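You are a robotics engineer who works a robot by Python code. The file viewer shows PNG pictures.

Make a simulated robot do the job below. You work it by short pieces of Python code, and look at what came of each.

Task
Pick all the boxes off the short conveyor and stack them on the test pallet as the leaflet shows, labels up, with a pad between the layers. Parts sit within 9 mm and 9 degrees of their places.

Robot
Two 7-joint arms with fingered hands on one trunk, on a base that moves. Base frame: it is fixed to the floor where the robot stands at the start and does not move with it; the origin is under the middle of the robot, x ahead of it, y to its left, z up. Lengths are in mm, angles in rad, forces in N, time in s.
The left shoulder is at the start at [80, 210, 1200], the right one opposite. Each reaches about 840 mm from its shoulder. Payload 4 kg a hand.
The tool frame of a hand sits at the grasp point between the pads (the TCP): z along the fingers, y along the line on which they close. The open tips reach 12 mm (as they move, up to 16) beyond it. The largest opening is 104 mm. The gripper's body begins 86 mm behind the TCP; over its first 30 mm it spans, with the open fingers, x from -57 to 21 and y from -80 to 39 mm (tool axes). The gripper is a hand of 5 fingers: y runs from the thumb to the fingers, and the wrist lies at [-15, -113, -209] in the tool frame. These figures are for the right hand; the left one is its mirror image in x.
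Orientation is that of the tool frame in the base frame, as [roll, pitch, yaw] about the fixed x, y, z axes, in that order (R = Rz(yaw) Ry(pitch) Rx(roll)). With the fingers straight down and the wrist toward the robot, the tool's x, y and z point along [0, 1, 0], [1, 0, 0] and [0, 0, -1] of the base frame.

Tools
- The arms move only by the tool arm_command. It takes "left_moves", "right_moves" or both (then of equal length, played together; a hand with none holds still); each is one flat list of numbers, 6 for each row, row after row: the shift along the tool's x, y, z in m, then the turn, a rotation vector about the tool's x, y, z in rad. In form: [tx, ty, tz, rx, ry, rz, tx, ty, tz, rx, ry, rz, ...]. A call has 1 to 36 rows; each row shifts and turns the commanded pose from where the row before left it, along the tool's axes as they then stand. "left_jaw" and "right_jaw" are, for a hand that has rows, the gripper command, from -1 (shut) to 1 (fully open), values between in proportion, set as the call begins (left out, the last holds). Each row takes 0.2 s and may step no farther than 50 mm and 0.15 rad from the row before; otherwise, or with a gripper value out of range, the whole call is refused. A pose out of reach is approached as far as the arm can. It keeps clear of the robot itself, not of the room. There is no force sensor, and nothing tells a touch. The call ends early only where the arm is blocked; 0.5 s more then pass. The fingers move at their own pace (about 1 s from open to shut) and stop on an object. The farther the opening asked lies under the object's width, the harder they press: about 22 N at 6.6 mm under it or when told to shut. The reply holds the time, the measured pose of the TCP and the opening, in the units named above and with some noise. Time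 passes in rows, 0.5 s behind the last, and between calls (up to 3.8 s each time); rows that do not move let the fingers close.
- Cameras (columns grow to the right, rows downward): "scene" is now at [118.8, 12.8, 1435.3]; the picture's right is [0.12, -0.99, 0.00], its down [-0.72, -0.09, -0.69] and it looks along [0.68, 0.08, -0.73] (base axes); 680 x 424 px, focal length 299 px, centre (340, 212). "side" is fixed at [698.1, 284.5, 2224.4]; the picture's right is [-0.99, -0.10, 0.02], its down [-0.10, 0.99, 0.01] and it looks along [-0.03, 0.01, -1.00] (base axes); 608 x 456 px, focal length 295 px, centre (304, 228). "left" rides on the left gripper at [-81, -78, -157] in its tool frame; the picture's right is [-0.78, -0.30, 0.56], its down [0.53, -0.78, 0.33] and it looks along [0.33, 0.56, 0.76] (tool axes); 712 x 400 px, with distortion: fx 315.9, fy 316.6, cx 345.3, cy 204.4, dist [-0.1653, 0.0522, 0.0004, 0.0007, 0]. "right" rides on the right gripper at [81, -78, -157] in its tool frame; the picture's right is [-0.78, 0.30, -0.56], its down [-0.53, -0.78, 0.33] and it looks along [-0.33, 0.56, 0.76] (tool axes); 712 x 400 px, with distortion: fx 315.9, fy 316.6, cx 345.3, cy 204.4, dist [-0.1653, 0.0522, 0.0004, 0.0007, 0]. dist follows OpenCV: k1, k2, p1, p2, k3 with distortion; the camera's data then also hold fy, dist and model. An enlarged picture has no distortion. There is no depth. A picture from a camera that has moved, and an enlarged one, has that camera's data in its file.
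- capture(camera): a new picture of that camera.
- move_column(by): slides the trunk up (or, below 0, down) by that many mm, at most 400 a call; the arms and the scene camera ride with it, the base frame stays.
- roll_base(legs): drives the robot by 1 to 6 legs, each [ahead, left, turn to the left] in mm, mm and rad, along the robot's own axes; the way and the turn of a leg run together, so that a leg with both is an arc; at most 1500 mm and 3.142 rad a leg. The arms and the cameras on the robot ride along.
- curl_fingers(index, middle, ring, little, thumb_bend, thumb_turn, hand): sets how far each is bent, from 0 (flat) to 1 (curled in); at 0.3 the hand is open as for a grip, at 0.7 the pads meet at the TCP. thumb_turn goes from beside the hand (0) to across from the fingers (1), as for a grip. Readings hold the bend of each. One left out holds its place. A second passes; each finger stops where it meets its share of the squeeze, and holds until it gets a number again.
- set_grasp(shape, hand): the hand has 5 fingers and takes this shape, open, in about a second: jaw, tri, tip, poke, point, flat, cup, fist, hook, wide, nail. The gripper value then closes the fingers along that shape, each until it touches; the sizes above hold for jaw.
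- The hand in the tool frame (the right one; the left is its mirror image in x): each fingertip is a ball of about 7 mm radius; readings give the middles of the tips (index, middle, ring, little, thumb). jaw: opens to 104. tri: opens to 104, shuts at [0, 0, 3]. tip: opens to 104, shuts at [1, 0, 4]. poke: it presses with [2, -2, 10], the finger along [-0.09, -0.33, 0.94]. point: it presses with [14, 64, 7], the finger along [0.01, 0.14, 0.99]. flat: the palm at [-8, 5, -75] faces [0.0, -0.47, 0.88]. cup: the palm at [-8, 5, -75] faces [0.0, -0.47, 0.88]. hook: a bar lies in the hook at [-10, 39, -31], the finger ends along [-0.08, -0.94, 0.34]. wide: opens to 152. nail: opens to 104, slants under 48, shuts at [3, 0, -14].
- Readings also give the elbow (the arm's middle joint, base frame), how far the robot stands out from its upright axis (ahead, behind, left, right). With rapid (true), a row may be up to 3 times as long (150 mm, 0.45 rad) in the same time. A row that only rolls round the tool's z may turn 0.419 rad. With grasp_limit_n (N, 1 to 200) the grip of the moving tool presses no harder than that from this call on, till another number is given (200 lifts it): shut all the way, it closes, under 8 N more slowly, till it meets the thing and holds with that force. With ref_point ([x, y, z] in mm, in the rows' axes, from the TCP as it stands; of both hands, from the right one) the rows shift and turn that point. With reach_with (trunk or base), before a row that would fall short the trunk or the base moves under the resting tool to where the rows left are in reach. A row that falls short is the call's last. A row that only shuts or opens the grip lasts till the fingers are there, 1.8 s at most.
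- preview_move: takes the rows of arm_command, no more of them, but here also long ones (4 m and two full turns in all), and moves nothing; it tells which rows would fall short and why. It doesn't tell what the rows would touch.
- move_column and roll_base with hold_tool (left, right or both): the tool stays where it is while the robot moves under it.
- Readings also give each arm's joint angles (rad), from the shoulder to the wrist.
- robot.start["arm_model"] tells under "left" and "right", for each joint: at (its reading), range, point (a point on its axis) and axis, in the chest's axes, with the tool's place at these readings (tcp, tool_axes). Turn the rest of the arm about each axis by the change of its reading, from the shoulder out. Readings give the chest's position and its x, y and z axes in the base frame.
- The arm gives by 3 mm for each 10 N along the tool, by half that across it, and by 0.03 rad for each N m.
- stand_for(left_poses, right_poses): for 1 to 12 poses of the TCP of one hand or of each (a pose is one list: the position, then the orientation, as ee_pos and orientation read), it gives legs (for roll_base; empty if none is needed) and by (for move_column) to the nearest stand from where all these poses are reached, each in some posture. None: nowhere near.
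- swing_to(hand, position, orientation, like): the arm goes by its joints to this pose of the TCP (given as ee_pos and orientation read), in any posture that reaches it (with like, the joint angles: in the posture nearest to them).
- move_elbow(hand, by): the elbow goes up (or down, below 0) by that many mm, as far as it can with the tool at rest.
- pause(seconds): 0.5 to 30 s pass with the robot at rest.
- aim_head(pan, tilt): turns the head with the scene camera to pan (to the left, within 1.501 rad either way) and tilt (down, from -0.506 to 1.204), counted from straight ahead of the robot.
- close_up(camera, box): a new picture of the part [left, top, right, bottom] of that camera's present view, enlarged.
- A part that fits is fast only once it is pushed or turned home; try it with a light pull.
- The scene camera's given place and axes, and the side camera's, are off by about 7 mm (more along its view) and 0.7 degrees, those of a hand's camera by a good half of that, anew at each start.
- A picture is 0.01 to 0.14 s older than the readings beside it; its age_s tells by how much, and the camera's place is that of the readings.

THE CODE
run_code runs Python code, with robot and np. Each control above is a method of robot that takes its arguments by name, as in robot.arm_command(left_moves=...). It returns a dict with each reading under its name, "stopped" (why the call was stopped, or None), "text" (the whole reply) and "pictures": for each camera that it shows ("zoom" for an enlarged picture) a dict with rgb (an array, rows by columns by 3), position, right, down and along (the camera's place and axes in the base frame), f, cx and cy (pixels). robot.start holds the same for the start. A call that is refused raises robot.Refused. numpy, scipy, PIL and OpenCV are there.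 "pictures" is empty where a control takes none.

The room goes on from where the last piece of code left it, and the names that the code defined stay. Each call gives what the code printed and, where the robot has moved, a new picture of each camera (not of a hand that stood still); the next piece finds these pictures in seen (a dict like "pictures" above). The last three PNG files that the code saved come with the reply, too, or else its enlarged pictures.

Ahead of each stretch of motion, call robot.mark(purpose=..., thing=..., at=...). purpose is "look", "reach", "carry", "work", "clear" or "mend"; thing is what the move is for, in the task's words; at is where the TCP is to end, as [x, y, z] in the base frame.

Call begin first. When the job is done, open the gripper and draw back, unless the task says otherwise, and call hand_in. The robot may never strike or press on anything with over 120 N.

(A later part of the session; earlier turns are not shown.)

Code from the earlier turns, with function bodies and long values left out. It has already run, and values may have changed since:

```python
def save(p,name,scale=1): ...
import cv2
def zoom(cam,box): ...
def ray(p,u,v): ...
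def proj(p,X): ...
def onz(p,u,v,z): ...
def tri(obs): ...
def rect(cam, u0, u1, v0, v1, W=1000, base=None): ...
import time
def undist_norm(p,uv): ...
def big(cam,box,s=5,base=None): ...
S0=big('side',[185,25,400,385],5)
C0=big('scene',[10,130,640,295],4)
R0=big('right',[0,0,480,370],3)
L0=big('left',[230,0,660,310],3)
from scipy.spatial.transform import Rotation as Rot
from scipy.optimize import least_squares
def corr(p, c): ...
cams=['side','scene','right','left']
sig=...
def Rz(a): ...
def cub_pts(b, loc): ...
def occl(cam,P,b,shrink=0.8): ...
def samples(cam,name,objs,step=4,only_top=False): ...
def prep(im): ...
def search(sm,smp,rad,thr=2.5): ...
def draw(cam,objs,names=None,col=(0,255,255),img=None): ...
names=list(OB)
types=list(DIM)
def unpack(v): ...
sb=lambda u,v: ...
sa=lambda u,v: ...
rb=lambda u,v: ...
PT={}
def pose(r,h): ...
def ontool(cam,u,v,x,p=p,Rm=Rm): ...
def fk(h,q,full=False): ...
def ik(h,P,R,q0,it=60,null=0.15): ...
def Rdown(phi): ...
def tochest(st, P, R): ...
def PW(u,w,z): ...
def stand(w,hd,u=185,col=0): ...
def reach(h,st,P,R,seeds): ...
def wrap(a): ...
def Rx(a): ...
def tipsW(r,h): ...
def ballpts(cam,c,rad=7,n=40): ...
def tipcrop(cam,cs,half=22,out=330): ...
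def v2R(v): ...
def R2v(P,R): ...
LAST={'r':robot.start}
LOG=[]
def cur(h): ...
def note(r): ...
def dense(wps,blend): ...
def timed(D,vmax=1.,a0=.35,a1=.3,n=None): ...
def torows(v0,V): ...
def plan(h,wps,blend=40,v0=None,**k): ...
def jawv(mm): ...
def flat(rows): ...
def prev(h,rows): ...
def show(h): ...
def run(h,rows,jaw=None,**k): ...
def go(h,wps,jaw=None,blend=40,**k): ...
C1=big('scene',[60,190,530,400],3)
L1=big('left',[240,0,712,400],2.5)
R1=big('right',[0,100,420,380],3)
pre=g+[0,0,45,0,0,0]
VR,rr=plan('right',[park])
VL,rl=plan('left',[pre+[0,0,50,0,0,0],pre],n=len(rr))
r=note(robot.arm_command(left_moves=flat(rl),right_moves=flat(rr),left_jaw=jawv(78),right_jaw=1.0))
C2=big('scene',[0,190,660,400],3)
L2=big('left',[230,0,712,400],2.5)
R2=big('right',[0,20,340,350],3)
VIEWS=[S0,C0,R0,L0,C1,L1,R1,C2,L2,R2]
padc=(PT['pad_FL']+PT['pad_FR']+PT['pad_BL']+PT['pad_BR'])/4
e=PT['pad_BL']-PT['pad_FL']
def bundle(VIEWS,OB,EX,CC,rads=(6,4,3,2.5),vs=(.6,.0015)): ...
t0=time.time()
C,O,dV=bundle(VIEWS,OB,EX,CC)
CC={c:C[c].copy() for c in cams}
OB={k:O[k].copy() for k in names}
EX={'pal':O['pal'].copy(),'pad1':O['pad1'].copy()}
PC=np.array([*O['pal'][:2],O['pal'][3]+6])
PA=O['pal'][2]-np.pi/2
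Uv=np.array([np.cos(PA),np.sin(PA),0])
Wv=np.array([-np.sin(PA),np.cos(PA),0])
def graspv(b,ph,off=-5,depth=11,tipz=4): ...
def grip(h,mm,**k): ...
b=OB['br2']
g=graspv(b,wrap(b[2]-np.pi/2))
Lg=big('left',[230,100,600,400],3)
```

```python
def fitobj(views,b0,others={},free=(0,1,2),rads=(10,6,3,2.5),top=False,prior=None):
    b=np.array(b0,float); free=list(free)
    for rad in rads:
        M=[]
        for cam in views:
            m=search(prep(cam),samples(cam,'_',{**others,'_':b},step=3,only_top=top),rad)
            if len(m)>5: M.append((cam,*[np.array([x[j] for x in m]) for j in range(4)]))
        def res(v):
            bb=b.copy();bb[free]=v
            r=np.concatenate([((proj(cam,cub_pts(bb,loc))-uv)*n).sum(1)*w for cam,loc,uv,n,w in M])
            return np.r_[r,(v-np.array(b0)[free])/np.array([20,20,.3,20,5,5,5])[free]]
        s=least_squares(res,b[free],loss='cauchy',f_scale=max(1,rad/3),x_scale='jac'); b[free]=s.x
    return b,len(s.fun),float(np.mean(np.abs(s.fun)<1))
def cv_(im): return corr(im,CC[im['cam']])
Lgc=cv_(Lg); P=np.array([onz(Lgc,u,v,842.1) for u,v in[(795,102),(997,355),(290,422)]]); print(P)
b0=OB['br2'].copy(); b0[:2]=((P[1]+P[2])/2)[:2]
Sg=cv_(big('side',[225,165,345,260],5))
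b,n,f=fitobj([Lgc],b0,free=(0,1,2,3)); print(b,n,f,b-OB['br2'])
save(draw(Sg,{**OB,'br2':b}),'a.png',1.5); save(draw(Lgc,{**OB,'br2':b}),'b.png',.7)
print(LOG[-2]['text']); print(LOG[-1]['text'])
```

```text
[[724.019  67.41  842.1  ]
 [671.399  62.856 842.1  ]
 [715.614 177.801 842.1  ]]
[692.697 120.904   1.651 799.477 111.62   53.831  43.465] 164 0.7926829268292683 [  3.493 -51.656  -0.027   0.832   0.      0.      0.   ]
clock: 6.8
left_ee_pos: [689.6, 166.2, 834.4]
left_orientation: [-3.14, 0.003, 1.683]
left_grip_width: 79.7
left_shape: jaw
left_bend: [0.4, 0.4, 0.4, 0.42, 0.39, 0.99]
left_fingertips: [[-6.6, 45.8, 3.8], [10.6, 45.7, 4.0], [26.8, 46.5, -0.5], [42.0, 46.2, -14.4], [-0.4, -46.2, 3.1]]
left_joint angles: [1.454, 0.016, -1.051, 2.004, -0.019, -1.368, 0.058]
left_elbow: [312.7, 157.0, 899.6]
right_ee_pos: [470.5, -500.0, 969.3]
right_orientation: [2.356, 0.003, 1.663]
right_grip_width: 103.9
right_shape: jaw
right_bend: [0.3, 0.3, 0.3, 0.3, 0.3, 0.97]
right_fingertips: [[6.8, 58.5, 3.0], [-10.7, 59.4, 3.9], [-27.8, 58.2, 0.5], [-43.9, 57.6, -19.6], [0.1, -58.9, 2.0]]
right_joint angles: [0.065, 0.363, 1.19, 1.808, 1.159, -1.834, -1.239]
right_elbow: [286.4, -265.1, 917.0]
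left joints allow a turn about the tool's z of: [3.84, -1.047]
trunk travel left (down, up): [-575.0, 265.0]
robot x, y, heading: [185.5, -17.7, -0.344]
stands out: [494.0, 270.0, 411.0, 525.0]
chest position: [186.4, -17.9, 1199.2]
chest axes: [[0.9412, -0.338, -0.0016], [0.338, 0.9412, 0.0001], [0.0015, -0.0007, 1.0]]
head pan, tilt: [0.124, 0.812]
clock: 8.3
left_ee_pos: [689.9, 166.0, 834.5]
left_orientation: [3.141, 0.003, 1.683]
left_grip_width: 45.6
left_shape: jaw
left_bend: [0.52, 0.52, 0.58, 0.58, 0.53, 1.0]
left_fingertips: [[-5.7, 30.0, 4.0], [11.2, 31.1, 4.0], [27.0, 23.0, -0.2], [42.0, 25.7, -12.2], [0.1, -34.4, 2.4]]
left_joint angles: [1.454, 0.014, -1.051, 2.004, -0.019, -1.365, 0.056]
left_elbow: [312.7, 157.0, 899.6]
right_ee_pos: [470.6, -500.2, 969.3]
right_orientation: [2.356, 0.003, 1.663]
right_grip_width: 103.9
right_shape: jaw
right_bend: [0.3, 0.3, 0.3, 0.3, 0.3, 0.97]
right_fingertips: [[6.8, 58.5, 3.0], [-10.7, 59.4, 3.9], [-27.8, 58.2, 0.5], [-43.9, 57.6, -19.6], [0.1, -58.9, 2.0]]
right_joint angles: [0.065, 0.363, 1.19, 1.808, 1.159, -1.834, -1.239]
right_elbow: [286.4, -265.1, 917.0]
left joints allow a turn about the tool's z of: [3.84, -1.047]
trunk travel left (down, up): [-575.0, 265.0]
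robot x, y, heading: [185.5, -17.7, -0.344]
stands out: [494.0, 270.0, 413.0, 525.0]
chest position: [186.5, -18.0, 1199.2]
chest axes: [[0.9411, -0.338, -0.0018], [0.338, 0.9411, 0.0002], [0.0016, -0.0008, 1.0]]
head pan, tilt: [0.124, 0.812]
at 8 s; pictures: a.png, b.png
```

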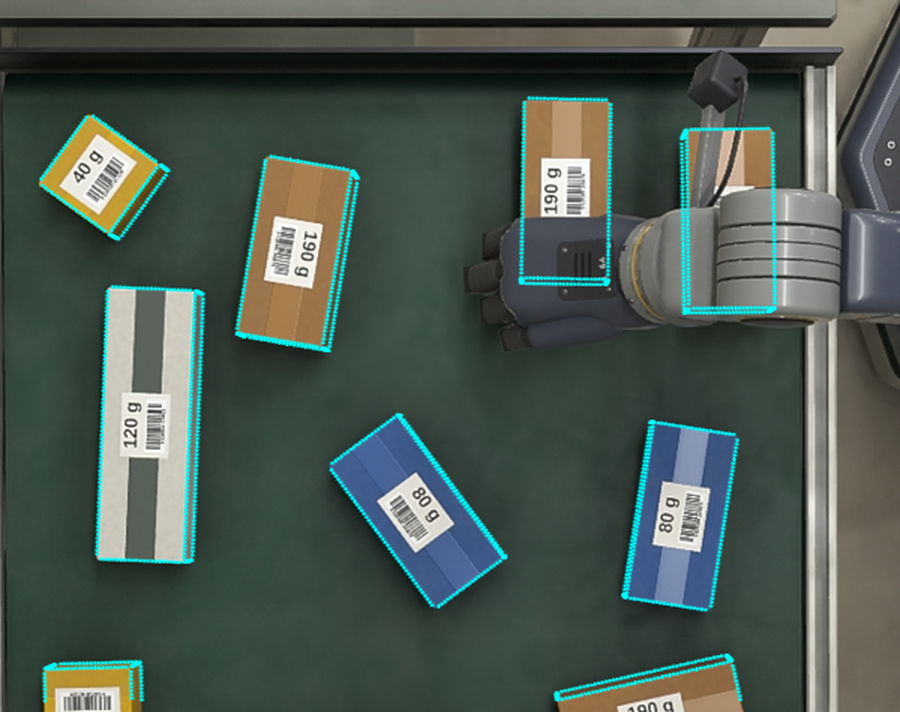

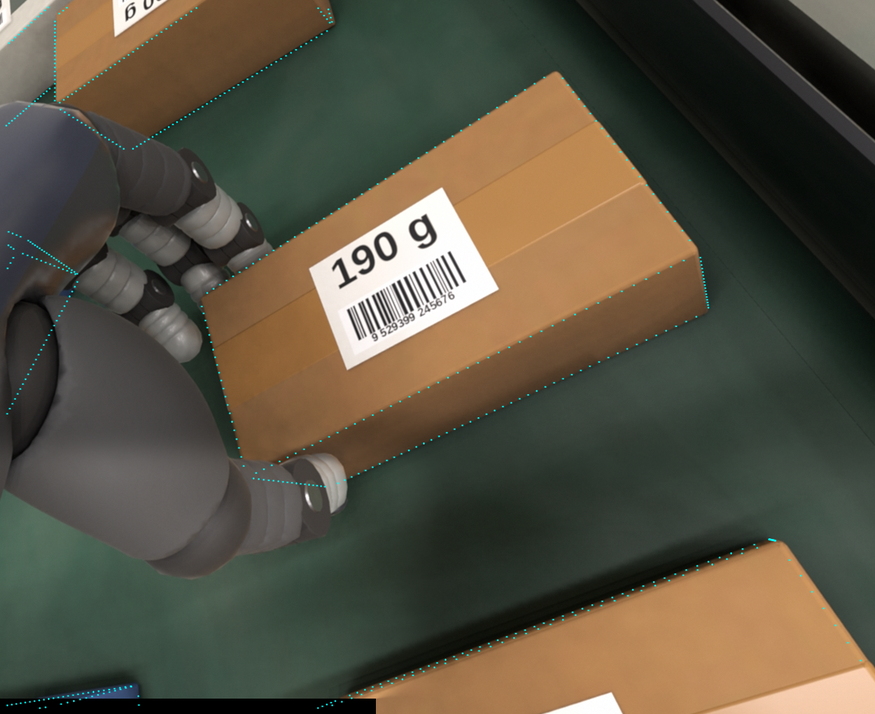

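```python
OB['br2'][:3]=b[:3]
b=OB['br2']; g=graspv(b,wrap(b[2]-np.pi/2),depth=10)
robot.mark(purpose='mend',thing='first brown box (grip anew at its middle)',at=list(map(float,g[:3])))
V,rows=plan('left',[g],vmax=.5)
rows=np.vstack([np.zeros((2,6)),rows])
run('left',rows,jaw=74); show('left'); print(cur('left')-g, LAST['r']['left_fingertips'])
def snap(cam,box=None,s=2.5):
    box=box or {'left':[230,60,620,400],'right':[90,60,480,400]}[cam]
    return cv_(big(cam,box,s))
Lg=snap('left'); b,n,f=fitobj([Lg],OB['br2']); print(b,n,f,b-OB['br2']); save(draw(Lg,{**OB,'br2':b}),'a.png',.8)
```

```text
left t 10.8 [691.6 115.1 837.1] [4.31 0.21 0.06] w 75.5 q [1.321, 0.051, -1.129, 1.997, -0.099, -1.391, 0.229] elb [318.7, 169.5, 898.4]
[-1.497 -0.82   0.99  -0.005  0.004  0.001] [[-5.8, 44.0, 3.4], [12.3, 44.1, 3.7], [27.5, 45.1, 0.2], [42.2, 43.0, -12.0], [-0.9, -44.7, 3.5]]
[690.983 120.768   1.662 798.645 111.62   53.831  43.465] 142 0.9788732394366197 [-1.713 -0.136  0.011  0.     0.     0.     0.   ]
at 11 s; pictures: scene, left, side, a.png
```

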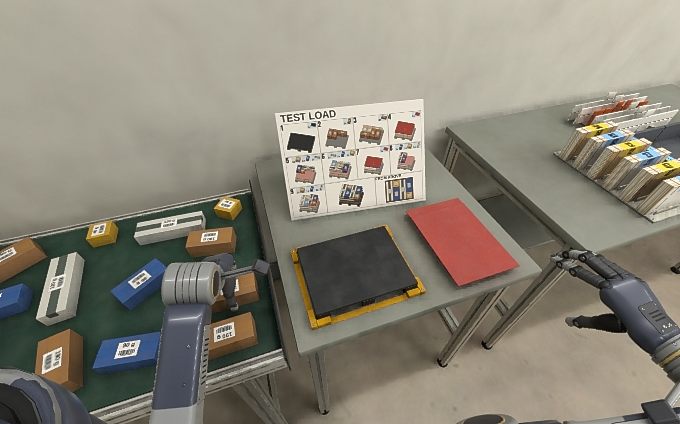

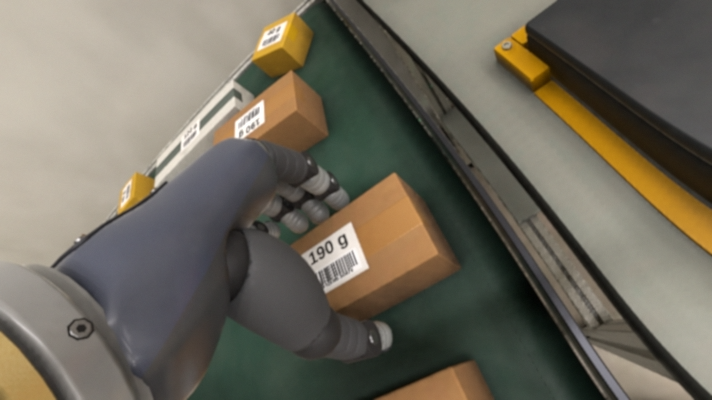

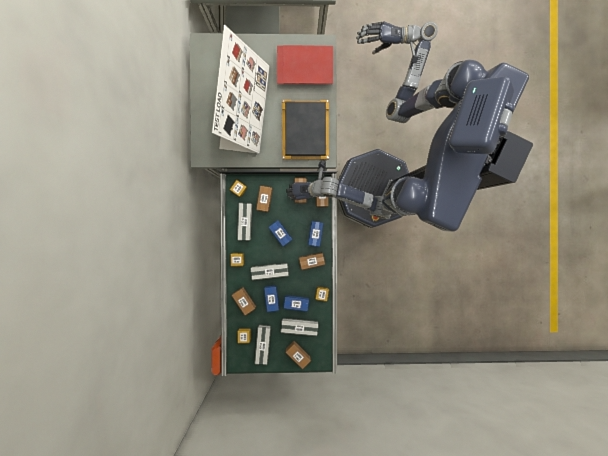

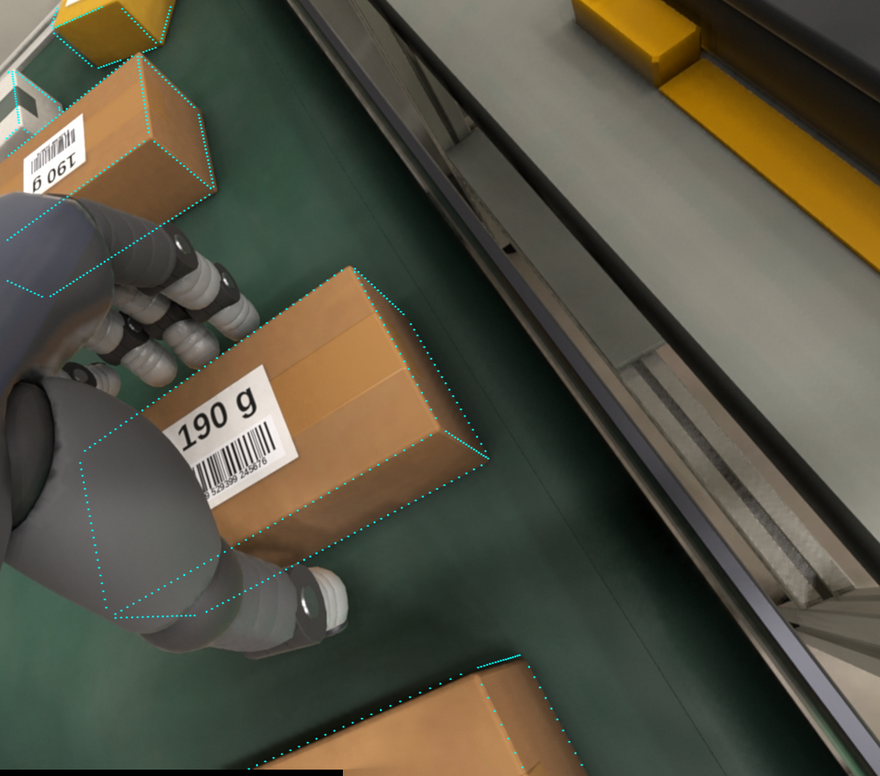

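```python
OB['br2'][:3]=b[:3]
r=note(robot.arm_command(left_moves=[0,0,0.0015,0,0,0]+[0]*12,left_jaw=jawv(46),grasp_limit_n=14)); show('left'); print(r['left_fingertips'],r['left_bend'])
Lg=snap('left'); b,n,f=fitobj([Lg],OB['br2']); print(b,n,f,b-OB['br2']); save(draw(Lg,{**OB,'br2':b}),'a.png',.8)
print(robot.capture(camera='left')['text'])
```

```text
left t 11.9 [692.4 115.9 835. ] [4.25 0.32 0.06] w 49.1 q [1.323, 0.045, -1.129, 1.993, -0.099, -1.386, 0.223] elb [318.7, 168.2, 899.4]
[[-5.7, 30.6, 4.3], [11.1, 31.3, 3.6], [28.4, 31.6, 0.9], [43.1, 30.0, -12.5], [-0.4, -32.4, 2.6]] [0.51, 0.52, 0.52, 0.54, 0.51, 1.0]
[690.271 120.619   1.674 798.645 111.62   53.831  43.465] 146 0.9383561643835616 [-0.713 -0.149  0.012  0.     0.     0.     0.   ]
taken
at 12 s; pictures: scene, left, side, a.png
```

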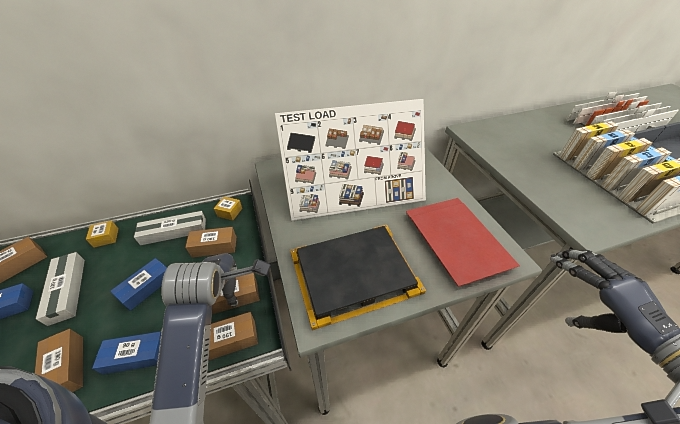

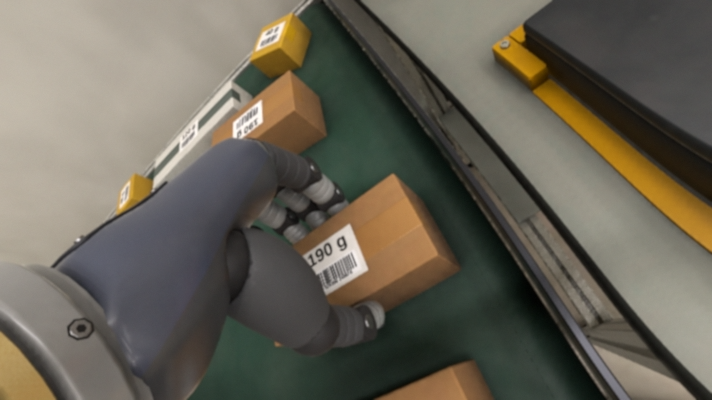

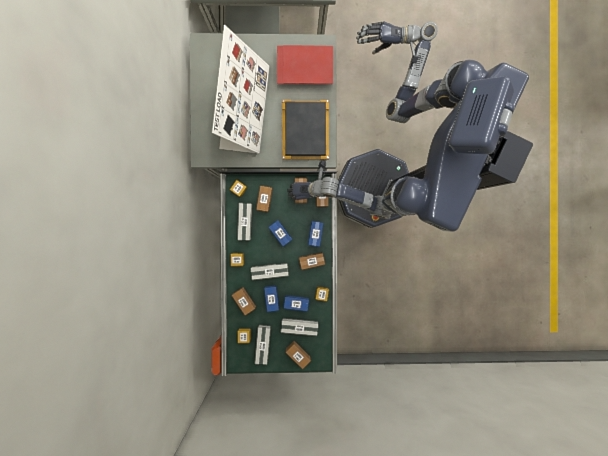

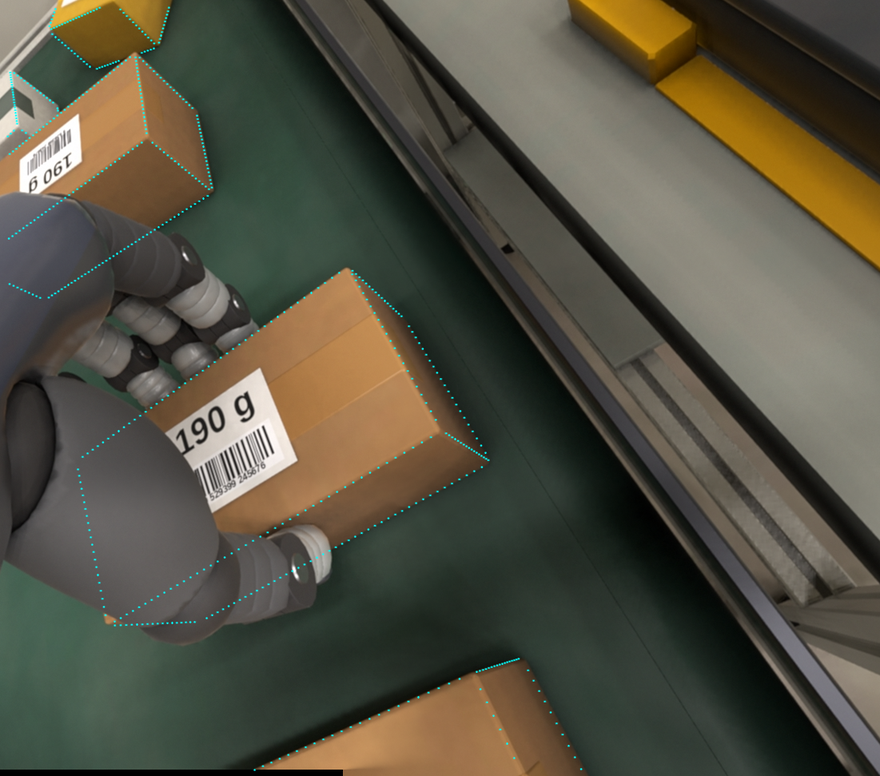

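```python
def Rb(b):
    return Rz(b[2]) if len(b)<9 else Rot.from_euler('ZYX',[b[2],b[8],b[7]]).as_matrix()
def cub_pts(b,loc): return (np.atleast_2d(loc)*[b[4],b[5],b[6]])@Rb(b).T+[b[0],b[1],b[3]]
def occl(cam,P,b,shrink=0.8):
    Rm=Rb(b); c=cub_pts(b,[0,0,.5])[0]; h=np.maximum(np.array(b[4:7])/2-shrink,0.3)
    o=(np.array(cam['position'])-c)@Rm; d=(P-c)@Rm-o
    with np.errstate(all='ignore'):
        t1=(-h-o)/d;t2=(h-o)/d
    tn=np.minimum(t1,t2).max(1);tf=np.maximum(t1,t2).min(1)
    return (tn<tf)&(tn<0.999)&(tf>0)
def handmask(cam):
    # dark / grey-blue hand pixels are not used as edges
    return None
def fitobj(views,b0,others={},free=(0,1,2),rads=(10,6,3,2.5),top=False):
    b=np.r_[b0,0,0][:9].astype(float); b00=b.copy(); free=list(free)
    for rad in rads:
        M=[]
        for cam in views:
            m=search(prep(cam),samples(cam,'_',{**others,'_':b},step=3,only_top=top),rad)
            if len(m)>5: M.append((cam,*[np.array([x[j] for x in m]) for j in range(4)]))
        def res(v):
            bb=b.copy();bb[free]=v
            r=np.concatenate([((proj(cam,cub_pts(bb,loc))-uv)*n).sum(1)*w for cam,loc,uv,n,w in M])
            return np.r_[r,(v-b00[free])/np.array([10,10,.2,5,5,5,5,.1,.1])[free]]
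        s=least_squares(res,b[free],loss='cauchy',f_scale=max(1,rad/3),x_scale='jac'); b[free]=s.x
    return b,len(s.fun),round(float(np.mean(np.abs(s.fun)<1)),2)
def inhand(h,b):
    P,R=pose(LAST['r'],h); return R.T@(np.array([b[0],b[1],b[3]])-P),R.T@Rb(b),np.array(b[4:7])
def heldbox(v,H):
    R=v2R(v);P=v[:3]+R@H[0];e=Rot.from_matrix(R@H[1]).as_euler('ZYX'); return np.r_[P[:2],e[0],P[2],H[2],e[2],e[1]]
def handfor(H,P,phi,level=True):
    # hand pose that puts the held box's bottom centre at P, upright, with the hand heading near phi
    yaw0=Rot.from_matrix(Rdown(phi)@H[1]).as_euler('ZYX')[0]; yaw=PA+np.round((yaw0-PA)/(np.pi/2))*np.pi/2
    R=Rz(yaw)@H[1].T if level else Rdown(phi+yaw-yaw0)
    return R2v(np.array(P)-R@H[0],R)
def fmt(b): return f"xy {b[0]:.1f} {b[1]:.1f} z {b[3]:.1f} yaw {np.degrees(b[2]):.1f}"+(f" tilt {np.degrees(b[7]):.1f} {np.degrees(b[8]):.1f}" if len(b)>7 else '')
def uw(b): d=np.array([b[0]-PC[0],b[1]-PC[1],0]); return f"u {d@Uv:.1f} w {d@Wv:.1f} z {b[3]:.1f} dyaw {np.degrees((b[2]-PA+np.pi/4)%(np.pi/2)-np.pi/4):.1f}"+(f" tilt {np.degrees(b[7]):.1f} {np.degrees(b[8]):.1f}" if len(b)>7 else '')
up=lambda d:np.array([0,0,d,0,0,0.])
PHF=PA;PHR=PA-np.pi/2
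H=inhand('left',b); print(H[0]); held='br2'; del OB['br2']; PL={}
Z1=PC[2]
tgt=handfor(H,PW(29,87,Z1),PHR); c=cur('left')
hi=tgt+up(45); V,rows=plan('left',[c+up(75),hi,tgt+up(14)],blend=[45,30]); print(len(rows),prev('left',rows))
robot.mark(purpose='carry',thing='first brown box',at=list(map(float,tgt[:3])))
run('left',rows); show('left'); print(cur('left')-V[-1],LAST['r']['left_fingertips'])
Lg=snap('left'); b0=heldbox(cur('left'),H); b,n,f=fitobj([Lg],b0,free=(0,1,2,3,7,8)); print(uw(b0),'|',uw(b),n,f)
save(draw(Lg,{'pal':EX['pal'],'h':b}),'a.png',.8)
```

```text
[ 4.827 -1.57  36.369]
16 every row is in reach
left fingertips at the last pose, as now bent (base frame): [[707.0, -118.0, 878.0], [724.0, -117.0, 878.0], [741.0, -116.0, 882.0], [756.0, -114.0, 894.0], [709.0, -54.0, 879.0]]
left t 15.6 [710.3 -87.1 881.6] [-85.87   0.15   0.52] w 48.4 q [0.668, 0.82, -1.037, 1.471, 1.122, -1.37, -0.686] elb [526.7, 236.7, 989.5]
[-0.786 -0.474  1.467  0.    -0.003  0.008] [[-5.7, 30.6, 4.3], [11.1, 31.3, 3.6], [28.4, 31.6, 0.9], [43.2, 29.2, -12.0], [-0.1, -33.6, 3.6]]
u 28.5 w 86.5 z 845.3 dyaw 0.0 tilt -0.2 -0.5 | u 30.8 w 85.7 z 844.4 dyaw 0.3 tilt 0.7 1.4 147 0.9
at 16 s; pictures: scene, left, side, a.png
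```

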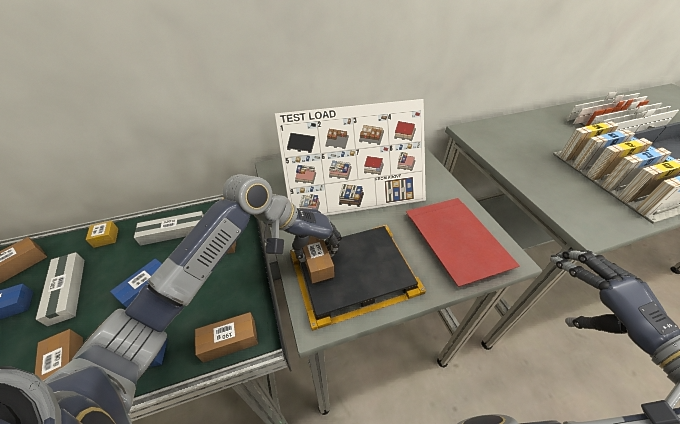

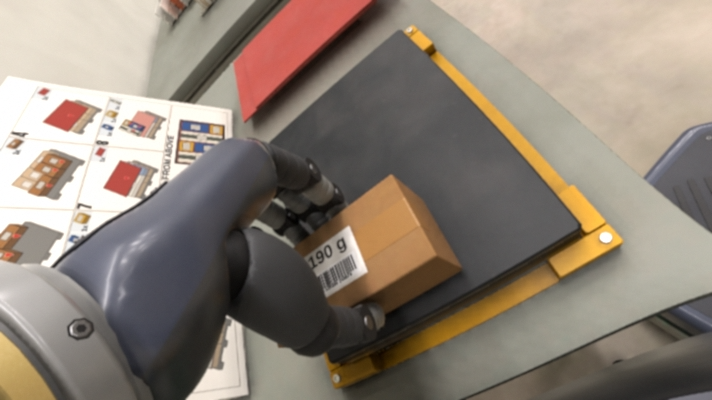

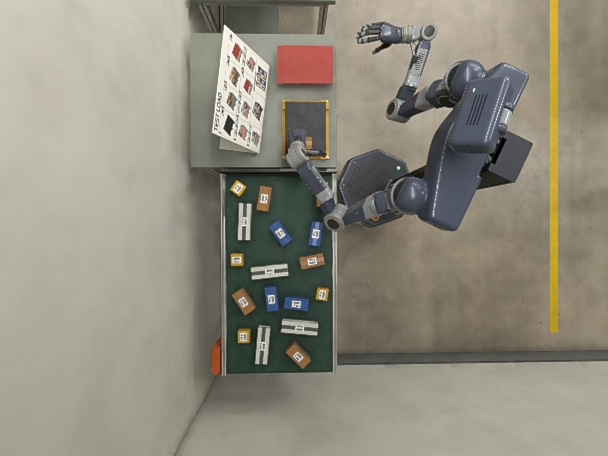

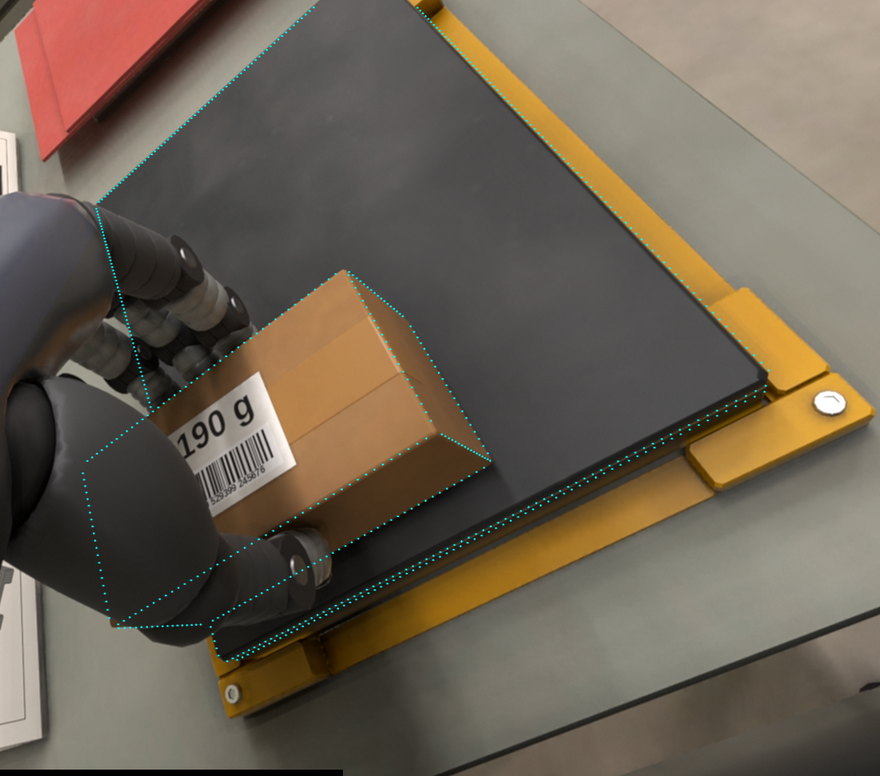

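```python
L3=big('left',[220,0,660,400],2.5); L3['id']='L3'; VIEWS.append(L3)
C3=big('scene',[280,195,440,335],5)
C,O,dV=bundle(VIEWS,OB,{k:EX[k] for k in('pal','pad1')},CC,rads=(6,3,2.5))
for c in cams: print(c,C[c])
print(dV[-3:])
for k in ['br1','br3','wh4','pal','pad1']: print(k,O[k], (O[k]-{**OB,**EX}[k])[:4])
C3c=corr(C3,C['scene']); L3c=corr(L3,C['left']+dV[-1])
b,n,f=fitobj([C3c,L3c],b,free=(0,1,2,3,7,8)); print(uw(b),n,f)
save(draw(L3c,{'pal':O['pal'],'pad1':O['pad1'],'h':b}),'a.png',.8); save(draw(C3c,{'pal':O['pal'],'pad1':O['pad1'],'h':b}),'b.png',1.3)
```

```text
6 8773 0.1878519916001632
3 8685 0.1735224096471648
2.5 8665 0.16953810333655275
side [0.21  1.576 3.638 0.004 0.003 0.004]
scene [ -2.143  -7.196 -13.977   0.014   0.005   0.003]
right [ 1.069 -1.194 -0.23  -0.003 -0.002  0.   ]
left [-0.009  1.461  8.681 -0.003  0.001 -0.001]
[[-0.553  0.421 -0.288 -0.     0.001 -0.   ]
 [ 0.161  0.179  0.074 -0.    -0.001 -0.002]
 [ 0.333  0.079  0.356 -0.    -0.001  0.   ]]
br1 [589.595 128.347   1.679 799.247 111.482  53.768  43.405] [ 0.856 -0.589 -0.001  0.601]
br3 [857.276 175.396   1.499 799.247 111.482  53.768  43.405] [ 0.615 -1.003 -0.001  0.601]
wh4 [800.891 864.57    1.577 799.247 169.682  54.057  34.494] [ 1.669 -1.672 -0.001  0.601]
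pal [ 695.932 -174.226    1.671  824.578  247.285  189.43     6.   ] [ 0.229 -0.243 -0.001  0.8  ]
pad1 [ 712.791 -474.005    0.101  822.77   235.529  177.684    3.   ] [-0.215  0.163 -0.     0.703]
u 29.7 w 87.2 z 847.1 dyaw 0.6 tilt 1.5 1.1 314 0.6
at 16 s; pictures: a.png, b.png
```

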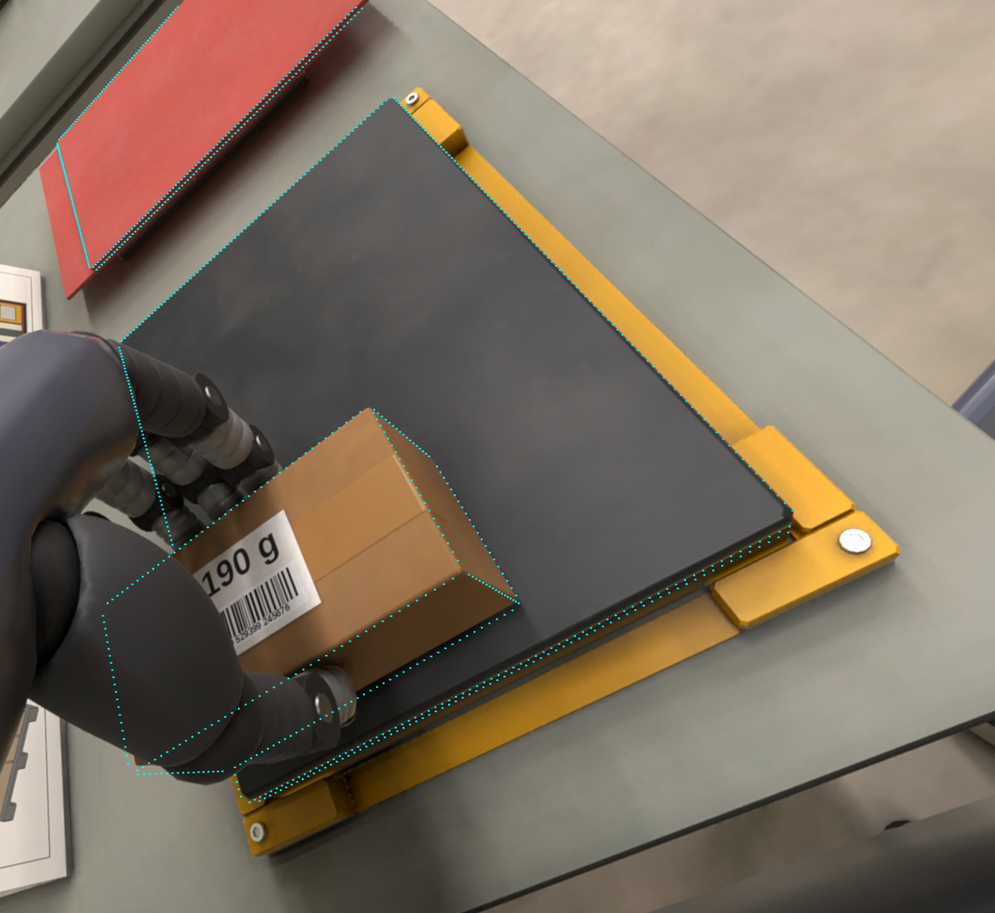

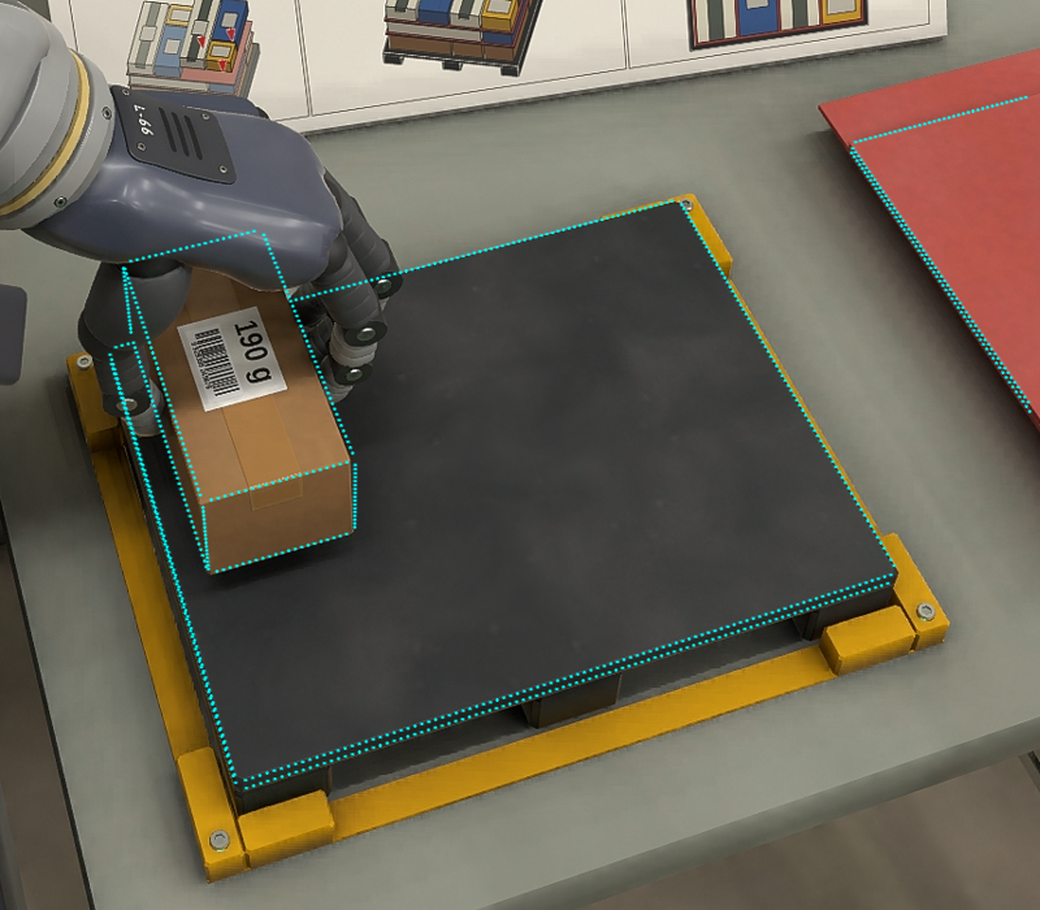

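```python
CC={c:C[c].copy() for c in cams}; OB={k:O[k].copy() for k in OB}
EX['pal']=O['pal'].copy(); EX['pad1']=O['pad1'].copy(); EX['pad2']=O['pad1'].copy(); EX['pad2'][:2]+=[28.3,2.9]; EX['pad2'][3]-=3
PC=np.array([*O['pal'][:2],830.3]); Z1=PC[2]
c=cur('left'); t=c.copy(); t[:3]+=[-0.5,0,-16.3]
go('left',[t],vmax=.25)
robot.mark(purpose='clear',thing='first brown box',at=list(map(float,t[:3]+[0,0,50])))
grip('left',74)
PL['A']=np.r_[PW(29,87,0)[:2],PA,Z1,OB['br1'][4:7]]
def reachplan(k,ph,off=-5,depth=11,zt=None,lift=45):
    g=graspv(OB[k],ph,off,depth); c=cur('left'); zt=zt or max(c[2]+lift,895)
    a=c.copy();a[2]=zt; b_=g.copy(); b_[2]=max(g[2]+70,min(zt,930))
    V,rows=plan('left',[a,b_,g],blend=[25,40],a1=.22); return g,V,rows
g,V,rows=reachplan('br1',wrap(OB['br1'][2]-np.pi/2)); txt=prev('left',rows); print(len(rows),txt)
if txt.startswith('every row'):
    robot.mark(purpose='reach',thing='second brown box',at=list(map(float,g[:3])))
    run('left',rows); show('left'); print(cur('left')-g)
    Lg=snap('left'); b,n,f=fitobj([Lg],OB['br1']); print(fmt(b),n,f,(b[:4]-OB['br1'][:4])); save(draw(Lg,{**OB,'br1':b}),'a.png',.7)
    Cp=cv_(big('scene',[280,195,440,335],5)); Sp=cv_(big('side',[272,92,340,168],5))
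    a,n,f=fitobj([Cp,Sp],PL['A']); print('A',uw(a),n,f); PL['A']=a[:7]
```

```text
2 rows; err [ 0.  -0.2  2.9] [-0.   -0.06  0.11]
left t 16.3 [709.8 -87.3 868.2] [-85.87   0.09   0.63] w 48.4 q [0.675, 0.787, -1.049, 1.459, 1.103, -1.346, -0.712] elb [521.2, 236.6, 981.5]
left t 17.8 [709.6 -86.7 865.3] [-85.87   0.15   0.52] w 73.4 q [0.677, 0.785, -1.051, 1.457, 1.101, -1.344, -0.714] elb [521.0, 236.8, 978.5]
[[-6.0, 43.7, 4.3], [11.1, 44.2, 4.6], [27.4, 44.3, -0.1], [42.9, 46.2, -13.8], [0.3, -45.3, 2.8]] [0.42, 0.42, 0.42, 0.42, 0.41, 0.99]
17 every row is in reach
left fingertips at the last pose, as now bent (base frame): [[636.0, 122.0, 832.0], [634.0, 139.0, 832.0], [632.0, 156.0, 836.0], [632.0, 171.0, 850.0], [546.0, 118.0, 833.0]]
left t 21.6 [589.8 123.2 836.1] [ 6.2   0.38 -0.06] w 73.6 q [1.271, -0.599, -0.75, 2.281, -0.239, -1.18, -0.271] elb [210.5, 16.2, 959.3]
[-0.336 -0.177  0.448 -0.     0.007 -0.001]
xy 590.6 128.5 z 799.2 yaw 96.5 tilt 0.0 0.0 142 0.94 [0.976 0.189 0.005 0.   ]
A u 29.6 w 86.7 z 830.3 dyaw 0.1 tilt 0.0 0.0 380 0.98
at 22 s; pictures: scene, left, side, a.png
```

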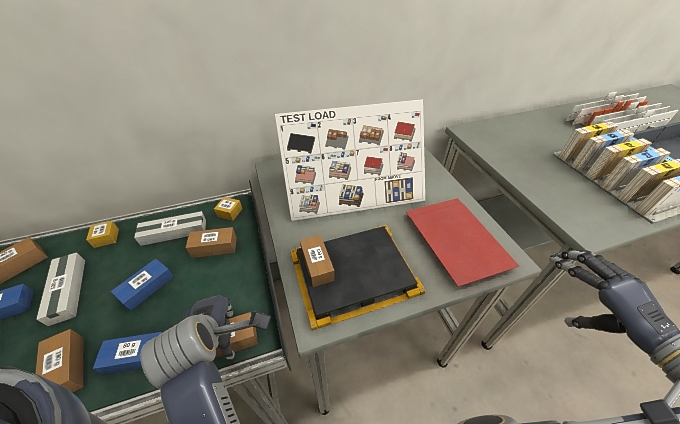

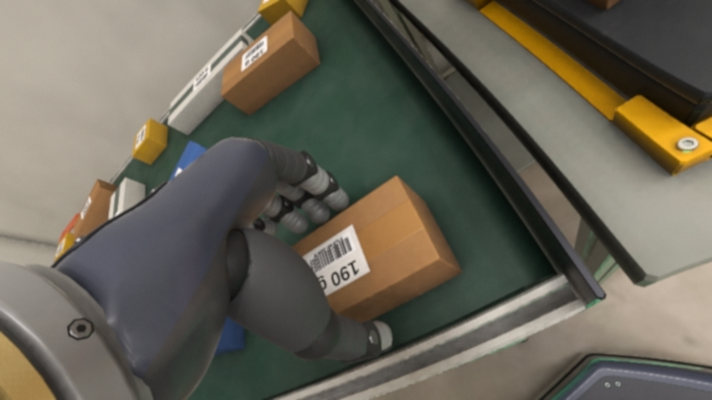

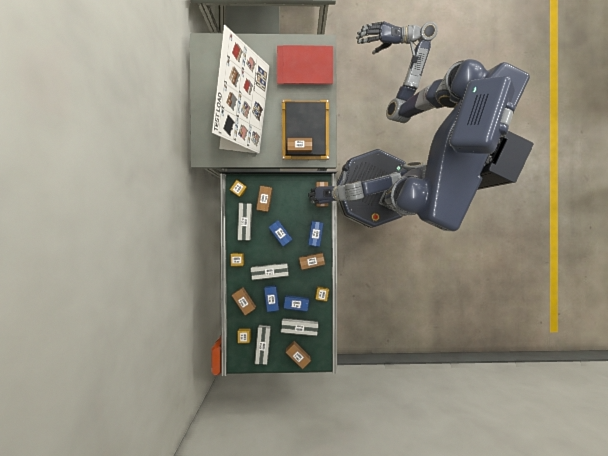

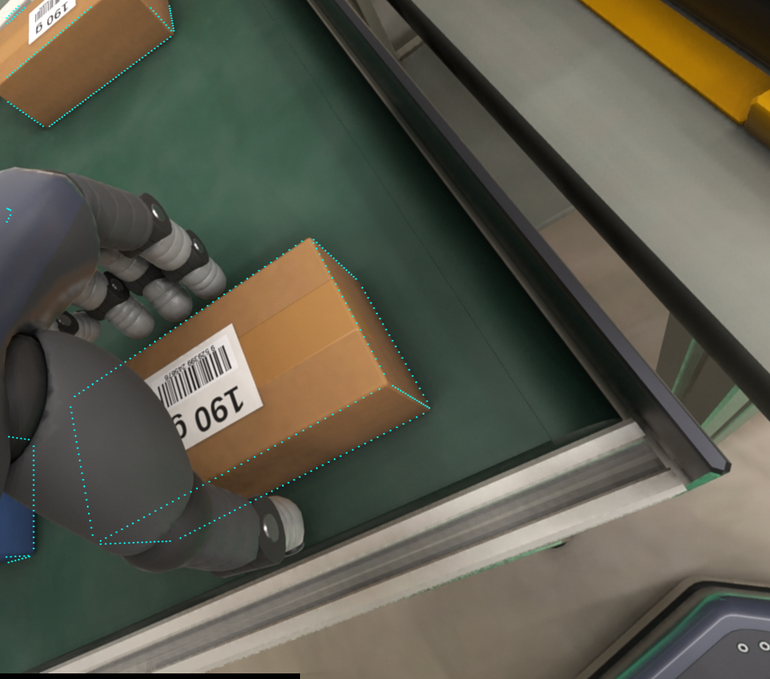

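```python
Z1=832.
OB['br1'][:3]=b[:3]
def close(h='left',mm=46,n=14):
    r=note(robot.arm_command(**{h+'_moves':[0]*6,h+'_jaw':jawv(mm)},grasp_limit_n=n)); show(h); print(r[h+'_fingertips']); return r
close()
Lg=snap('left'); b,n,f=fitobj([Lg],OB['br1']); print(fmt(b),n,f,(b[:4]-OB['br1'][:4]))
Lt=cv_(big('left',[290,140,420,375],5)); 
p,Rm=pose(LAST['r'],'left')
im=(255*(Lt['rgb']/255.)**.7).astype(np.uint8)
for y in range(-60,61,5):
    for z in range(-60,16,5):
        q=proj(Lt,p+Rm@[-10,y,z])[0]; cv2.circle(im,tuple(np.round(q).astype(int).tolist()),3 if (y%20==0 and z%20==0) else 1,(255,0,0) if (y%20==0 and z%20==0) else (255,255,0),-1)
        if y%20==0 and z%20==0: cv2.putText(im,f'{y},{z}',(int(q[0])+4,int(q[1])),0,.45,(0,255,255),1)
save(im,'a.png')
```

```text
left t 22.9 [589.9 123.2 836.2] [ 6.08  0.38 -0.06] w 47.7 q [1.269, -0.599, -0.749, 2.281, -0.237, -1.18, -0.271] elb [210.5, 16.2, 959.3]
[[-6.7, 29.8, 3.9], [11.1, 30.6, 4.1], [26.5, 30.7, -0.1], [42.8, 28.1, -12.9], [-1.3, -32.8, 3.6]]
xy 590.2 127.9 z 799.2 yaw 97.5 tilt 0.0 0.0 141 0.91 [-0.343 -0.604  0.017  0.   ]
at 23 s; pictures: scene, left, side, a.png
```

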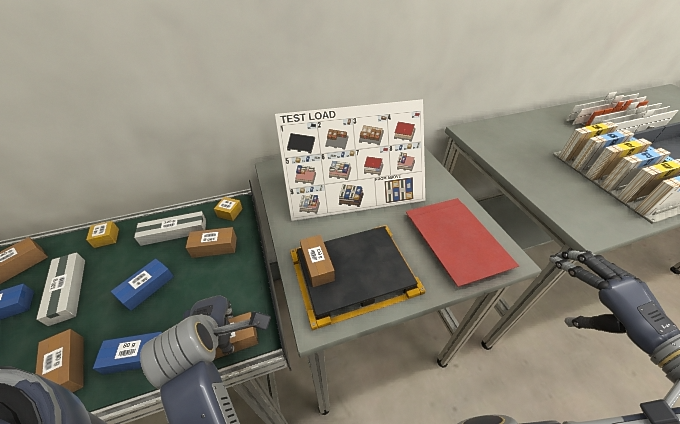

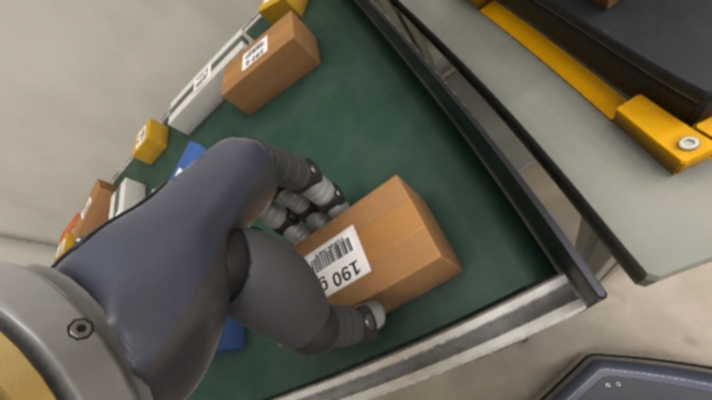

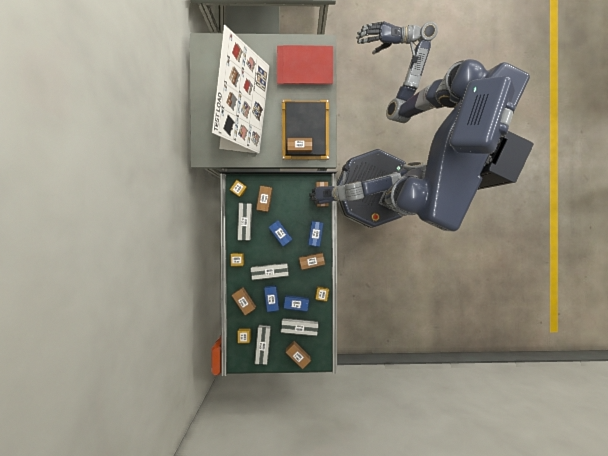

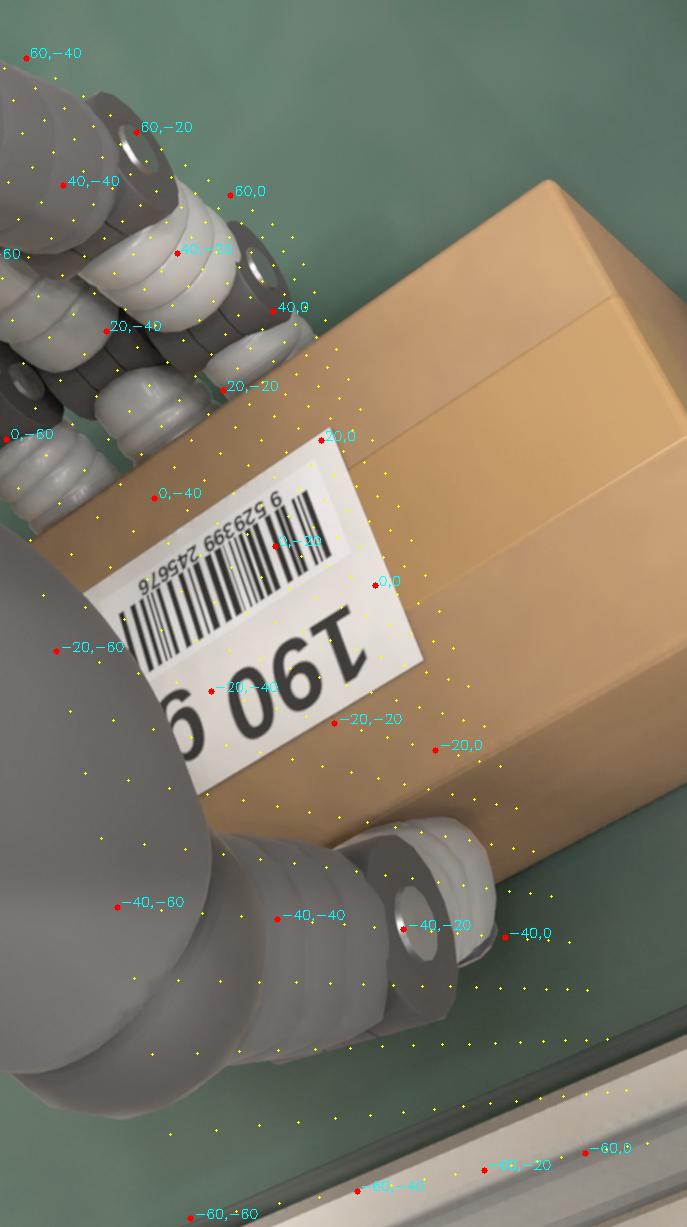

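```python
def pallet_views():
    return [cv_(big('scene',[280,170,440,335],5)),cv_(big('side',[272,88,340,168],5))]
def carry(k,b,P,phi,zhi,name,hover=12,lift=None,via=[],level=True):
    global H,held,tgt
    H=inhand('left',b); held=k
    tgt=handfor(H,P,phi,level); c=cur('left')
    a=c.copy();a[2]=lift or zhi; hi=tgt.copy(); hi[2]=zhi
    V,rows=plan('left',[a]+via+[hi,tgt+up(hover)],blend=[45]+[80]*len(via)+[25],a1=.25); txt=prev('left',rows); print(len(rows),txt.split('\n')[0])
    if not txt.startswith('every row'): print(txt); return False
    robot.mark(purpose='carry',thing=name,at=list(map(float,tgt[:3])))
    run('left',rows); OB.pop(k,None); show('left'); print('err',cur('left')-V[-1],LAST['r']['left_fingertips']); return True
def checkheld():
    global Lg,Cp
    Lg=snap('left'); Cp=cv_(big('scene',[280,170,440,335],5)); b0=heldbox(cur('left'),H)
    b,n,f=fitobj([Lg,Cp],b0,others=PL,free=(0,1,2,3,7,8),rads=(6,3,2.5)); print('pred',uw(b0),'| seen',uw(b),n,f)
    save(draw(Lg,{**PL,'h':b}),'a.png',.7); save(draw(Cp,{**PL,'h':b}),'b.png'); return b
carry('br1',b,PW(29,9,Z1),PHR,930,'second brown box',hover=14); hb=checkheld()
```

```text
18 every row is in reach
left t 27.7 [ 721.9 -163.   883.1] [-85.59   0.26   0.17] w 47.8 q [0.435, 0.927, -1.031, 1.293, 1.127, -1.258, -0.588] elb [559.2, 191.4, 1013.0]
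err [ 2.74  -1.115  0.147  0.001 -0.002  0.004] [[-6.7, 29.8, 3.9], [11.1, 30.6, 4.1], [26.5, 30.7, -0.1], [41.8, 25.2, -11.8], [-0.2, -33.9, 3.5]]
pred u 31.8 w 7.5 z 846.2 dyaw 0.1 tilt -0.1 -0.2 | seen u 29.5 w 7.3 z 846.1 dyaw -0.3 tilt -1.1 1.8 188 0.72
at 28 s; pictures: scene, left, side, a.png, b.png
```

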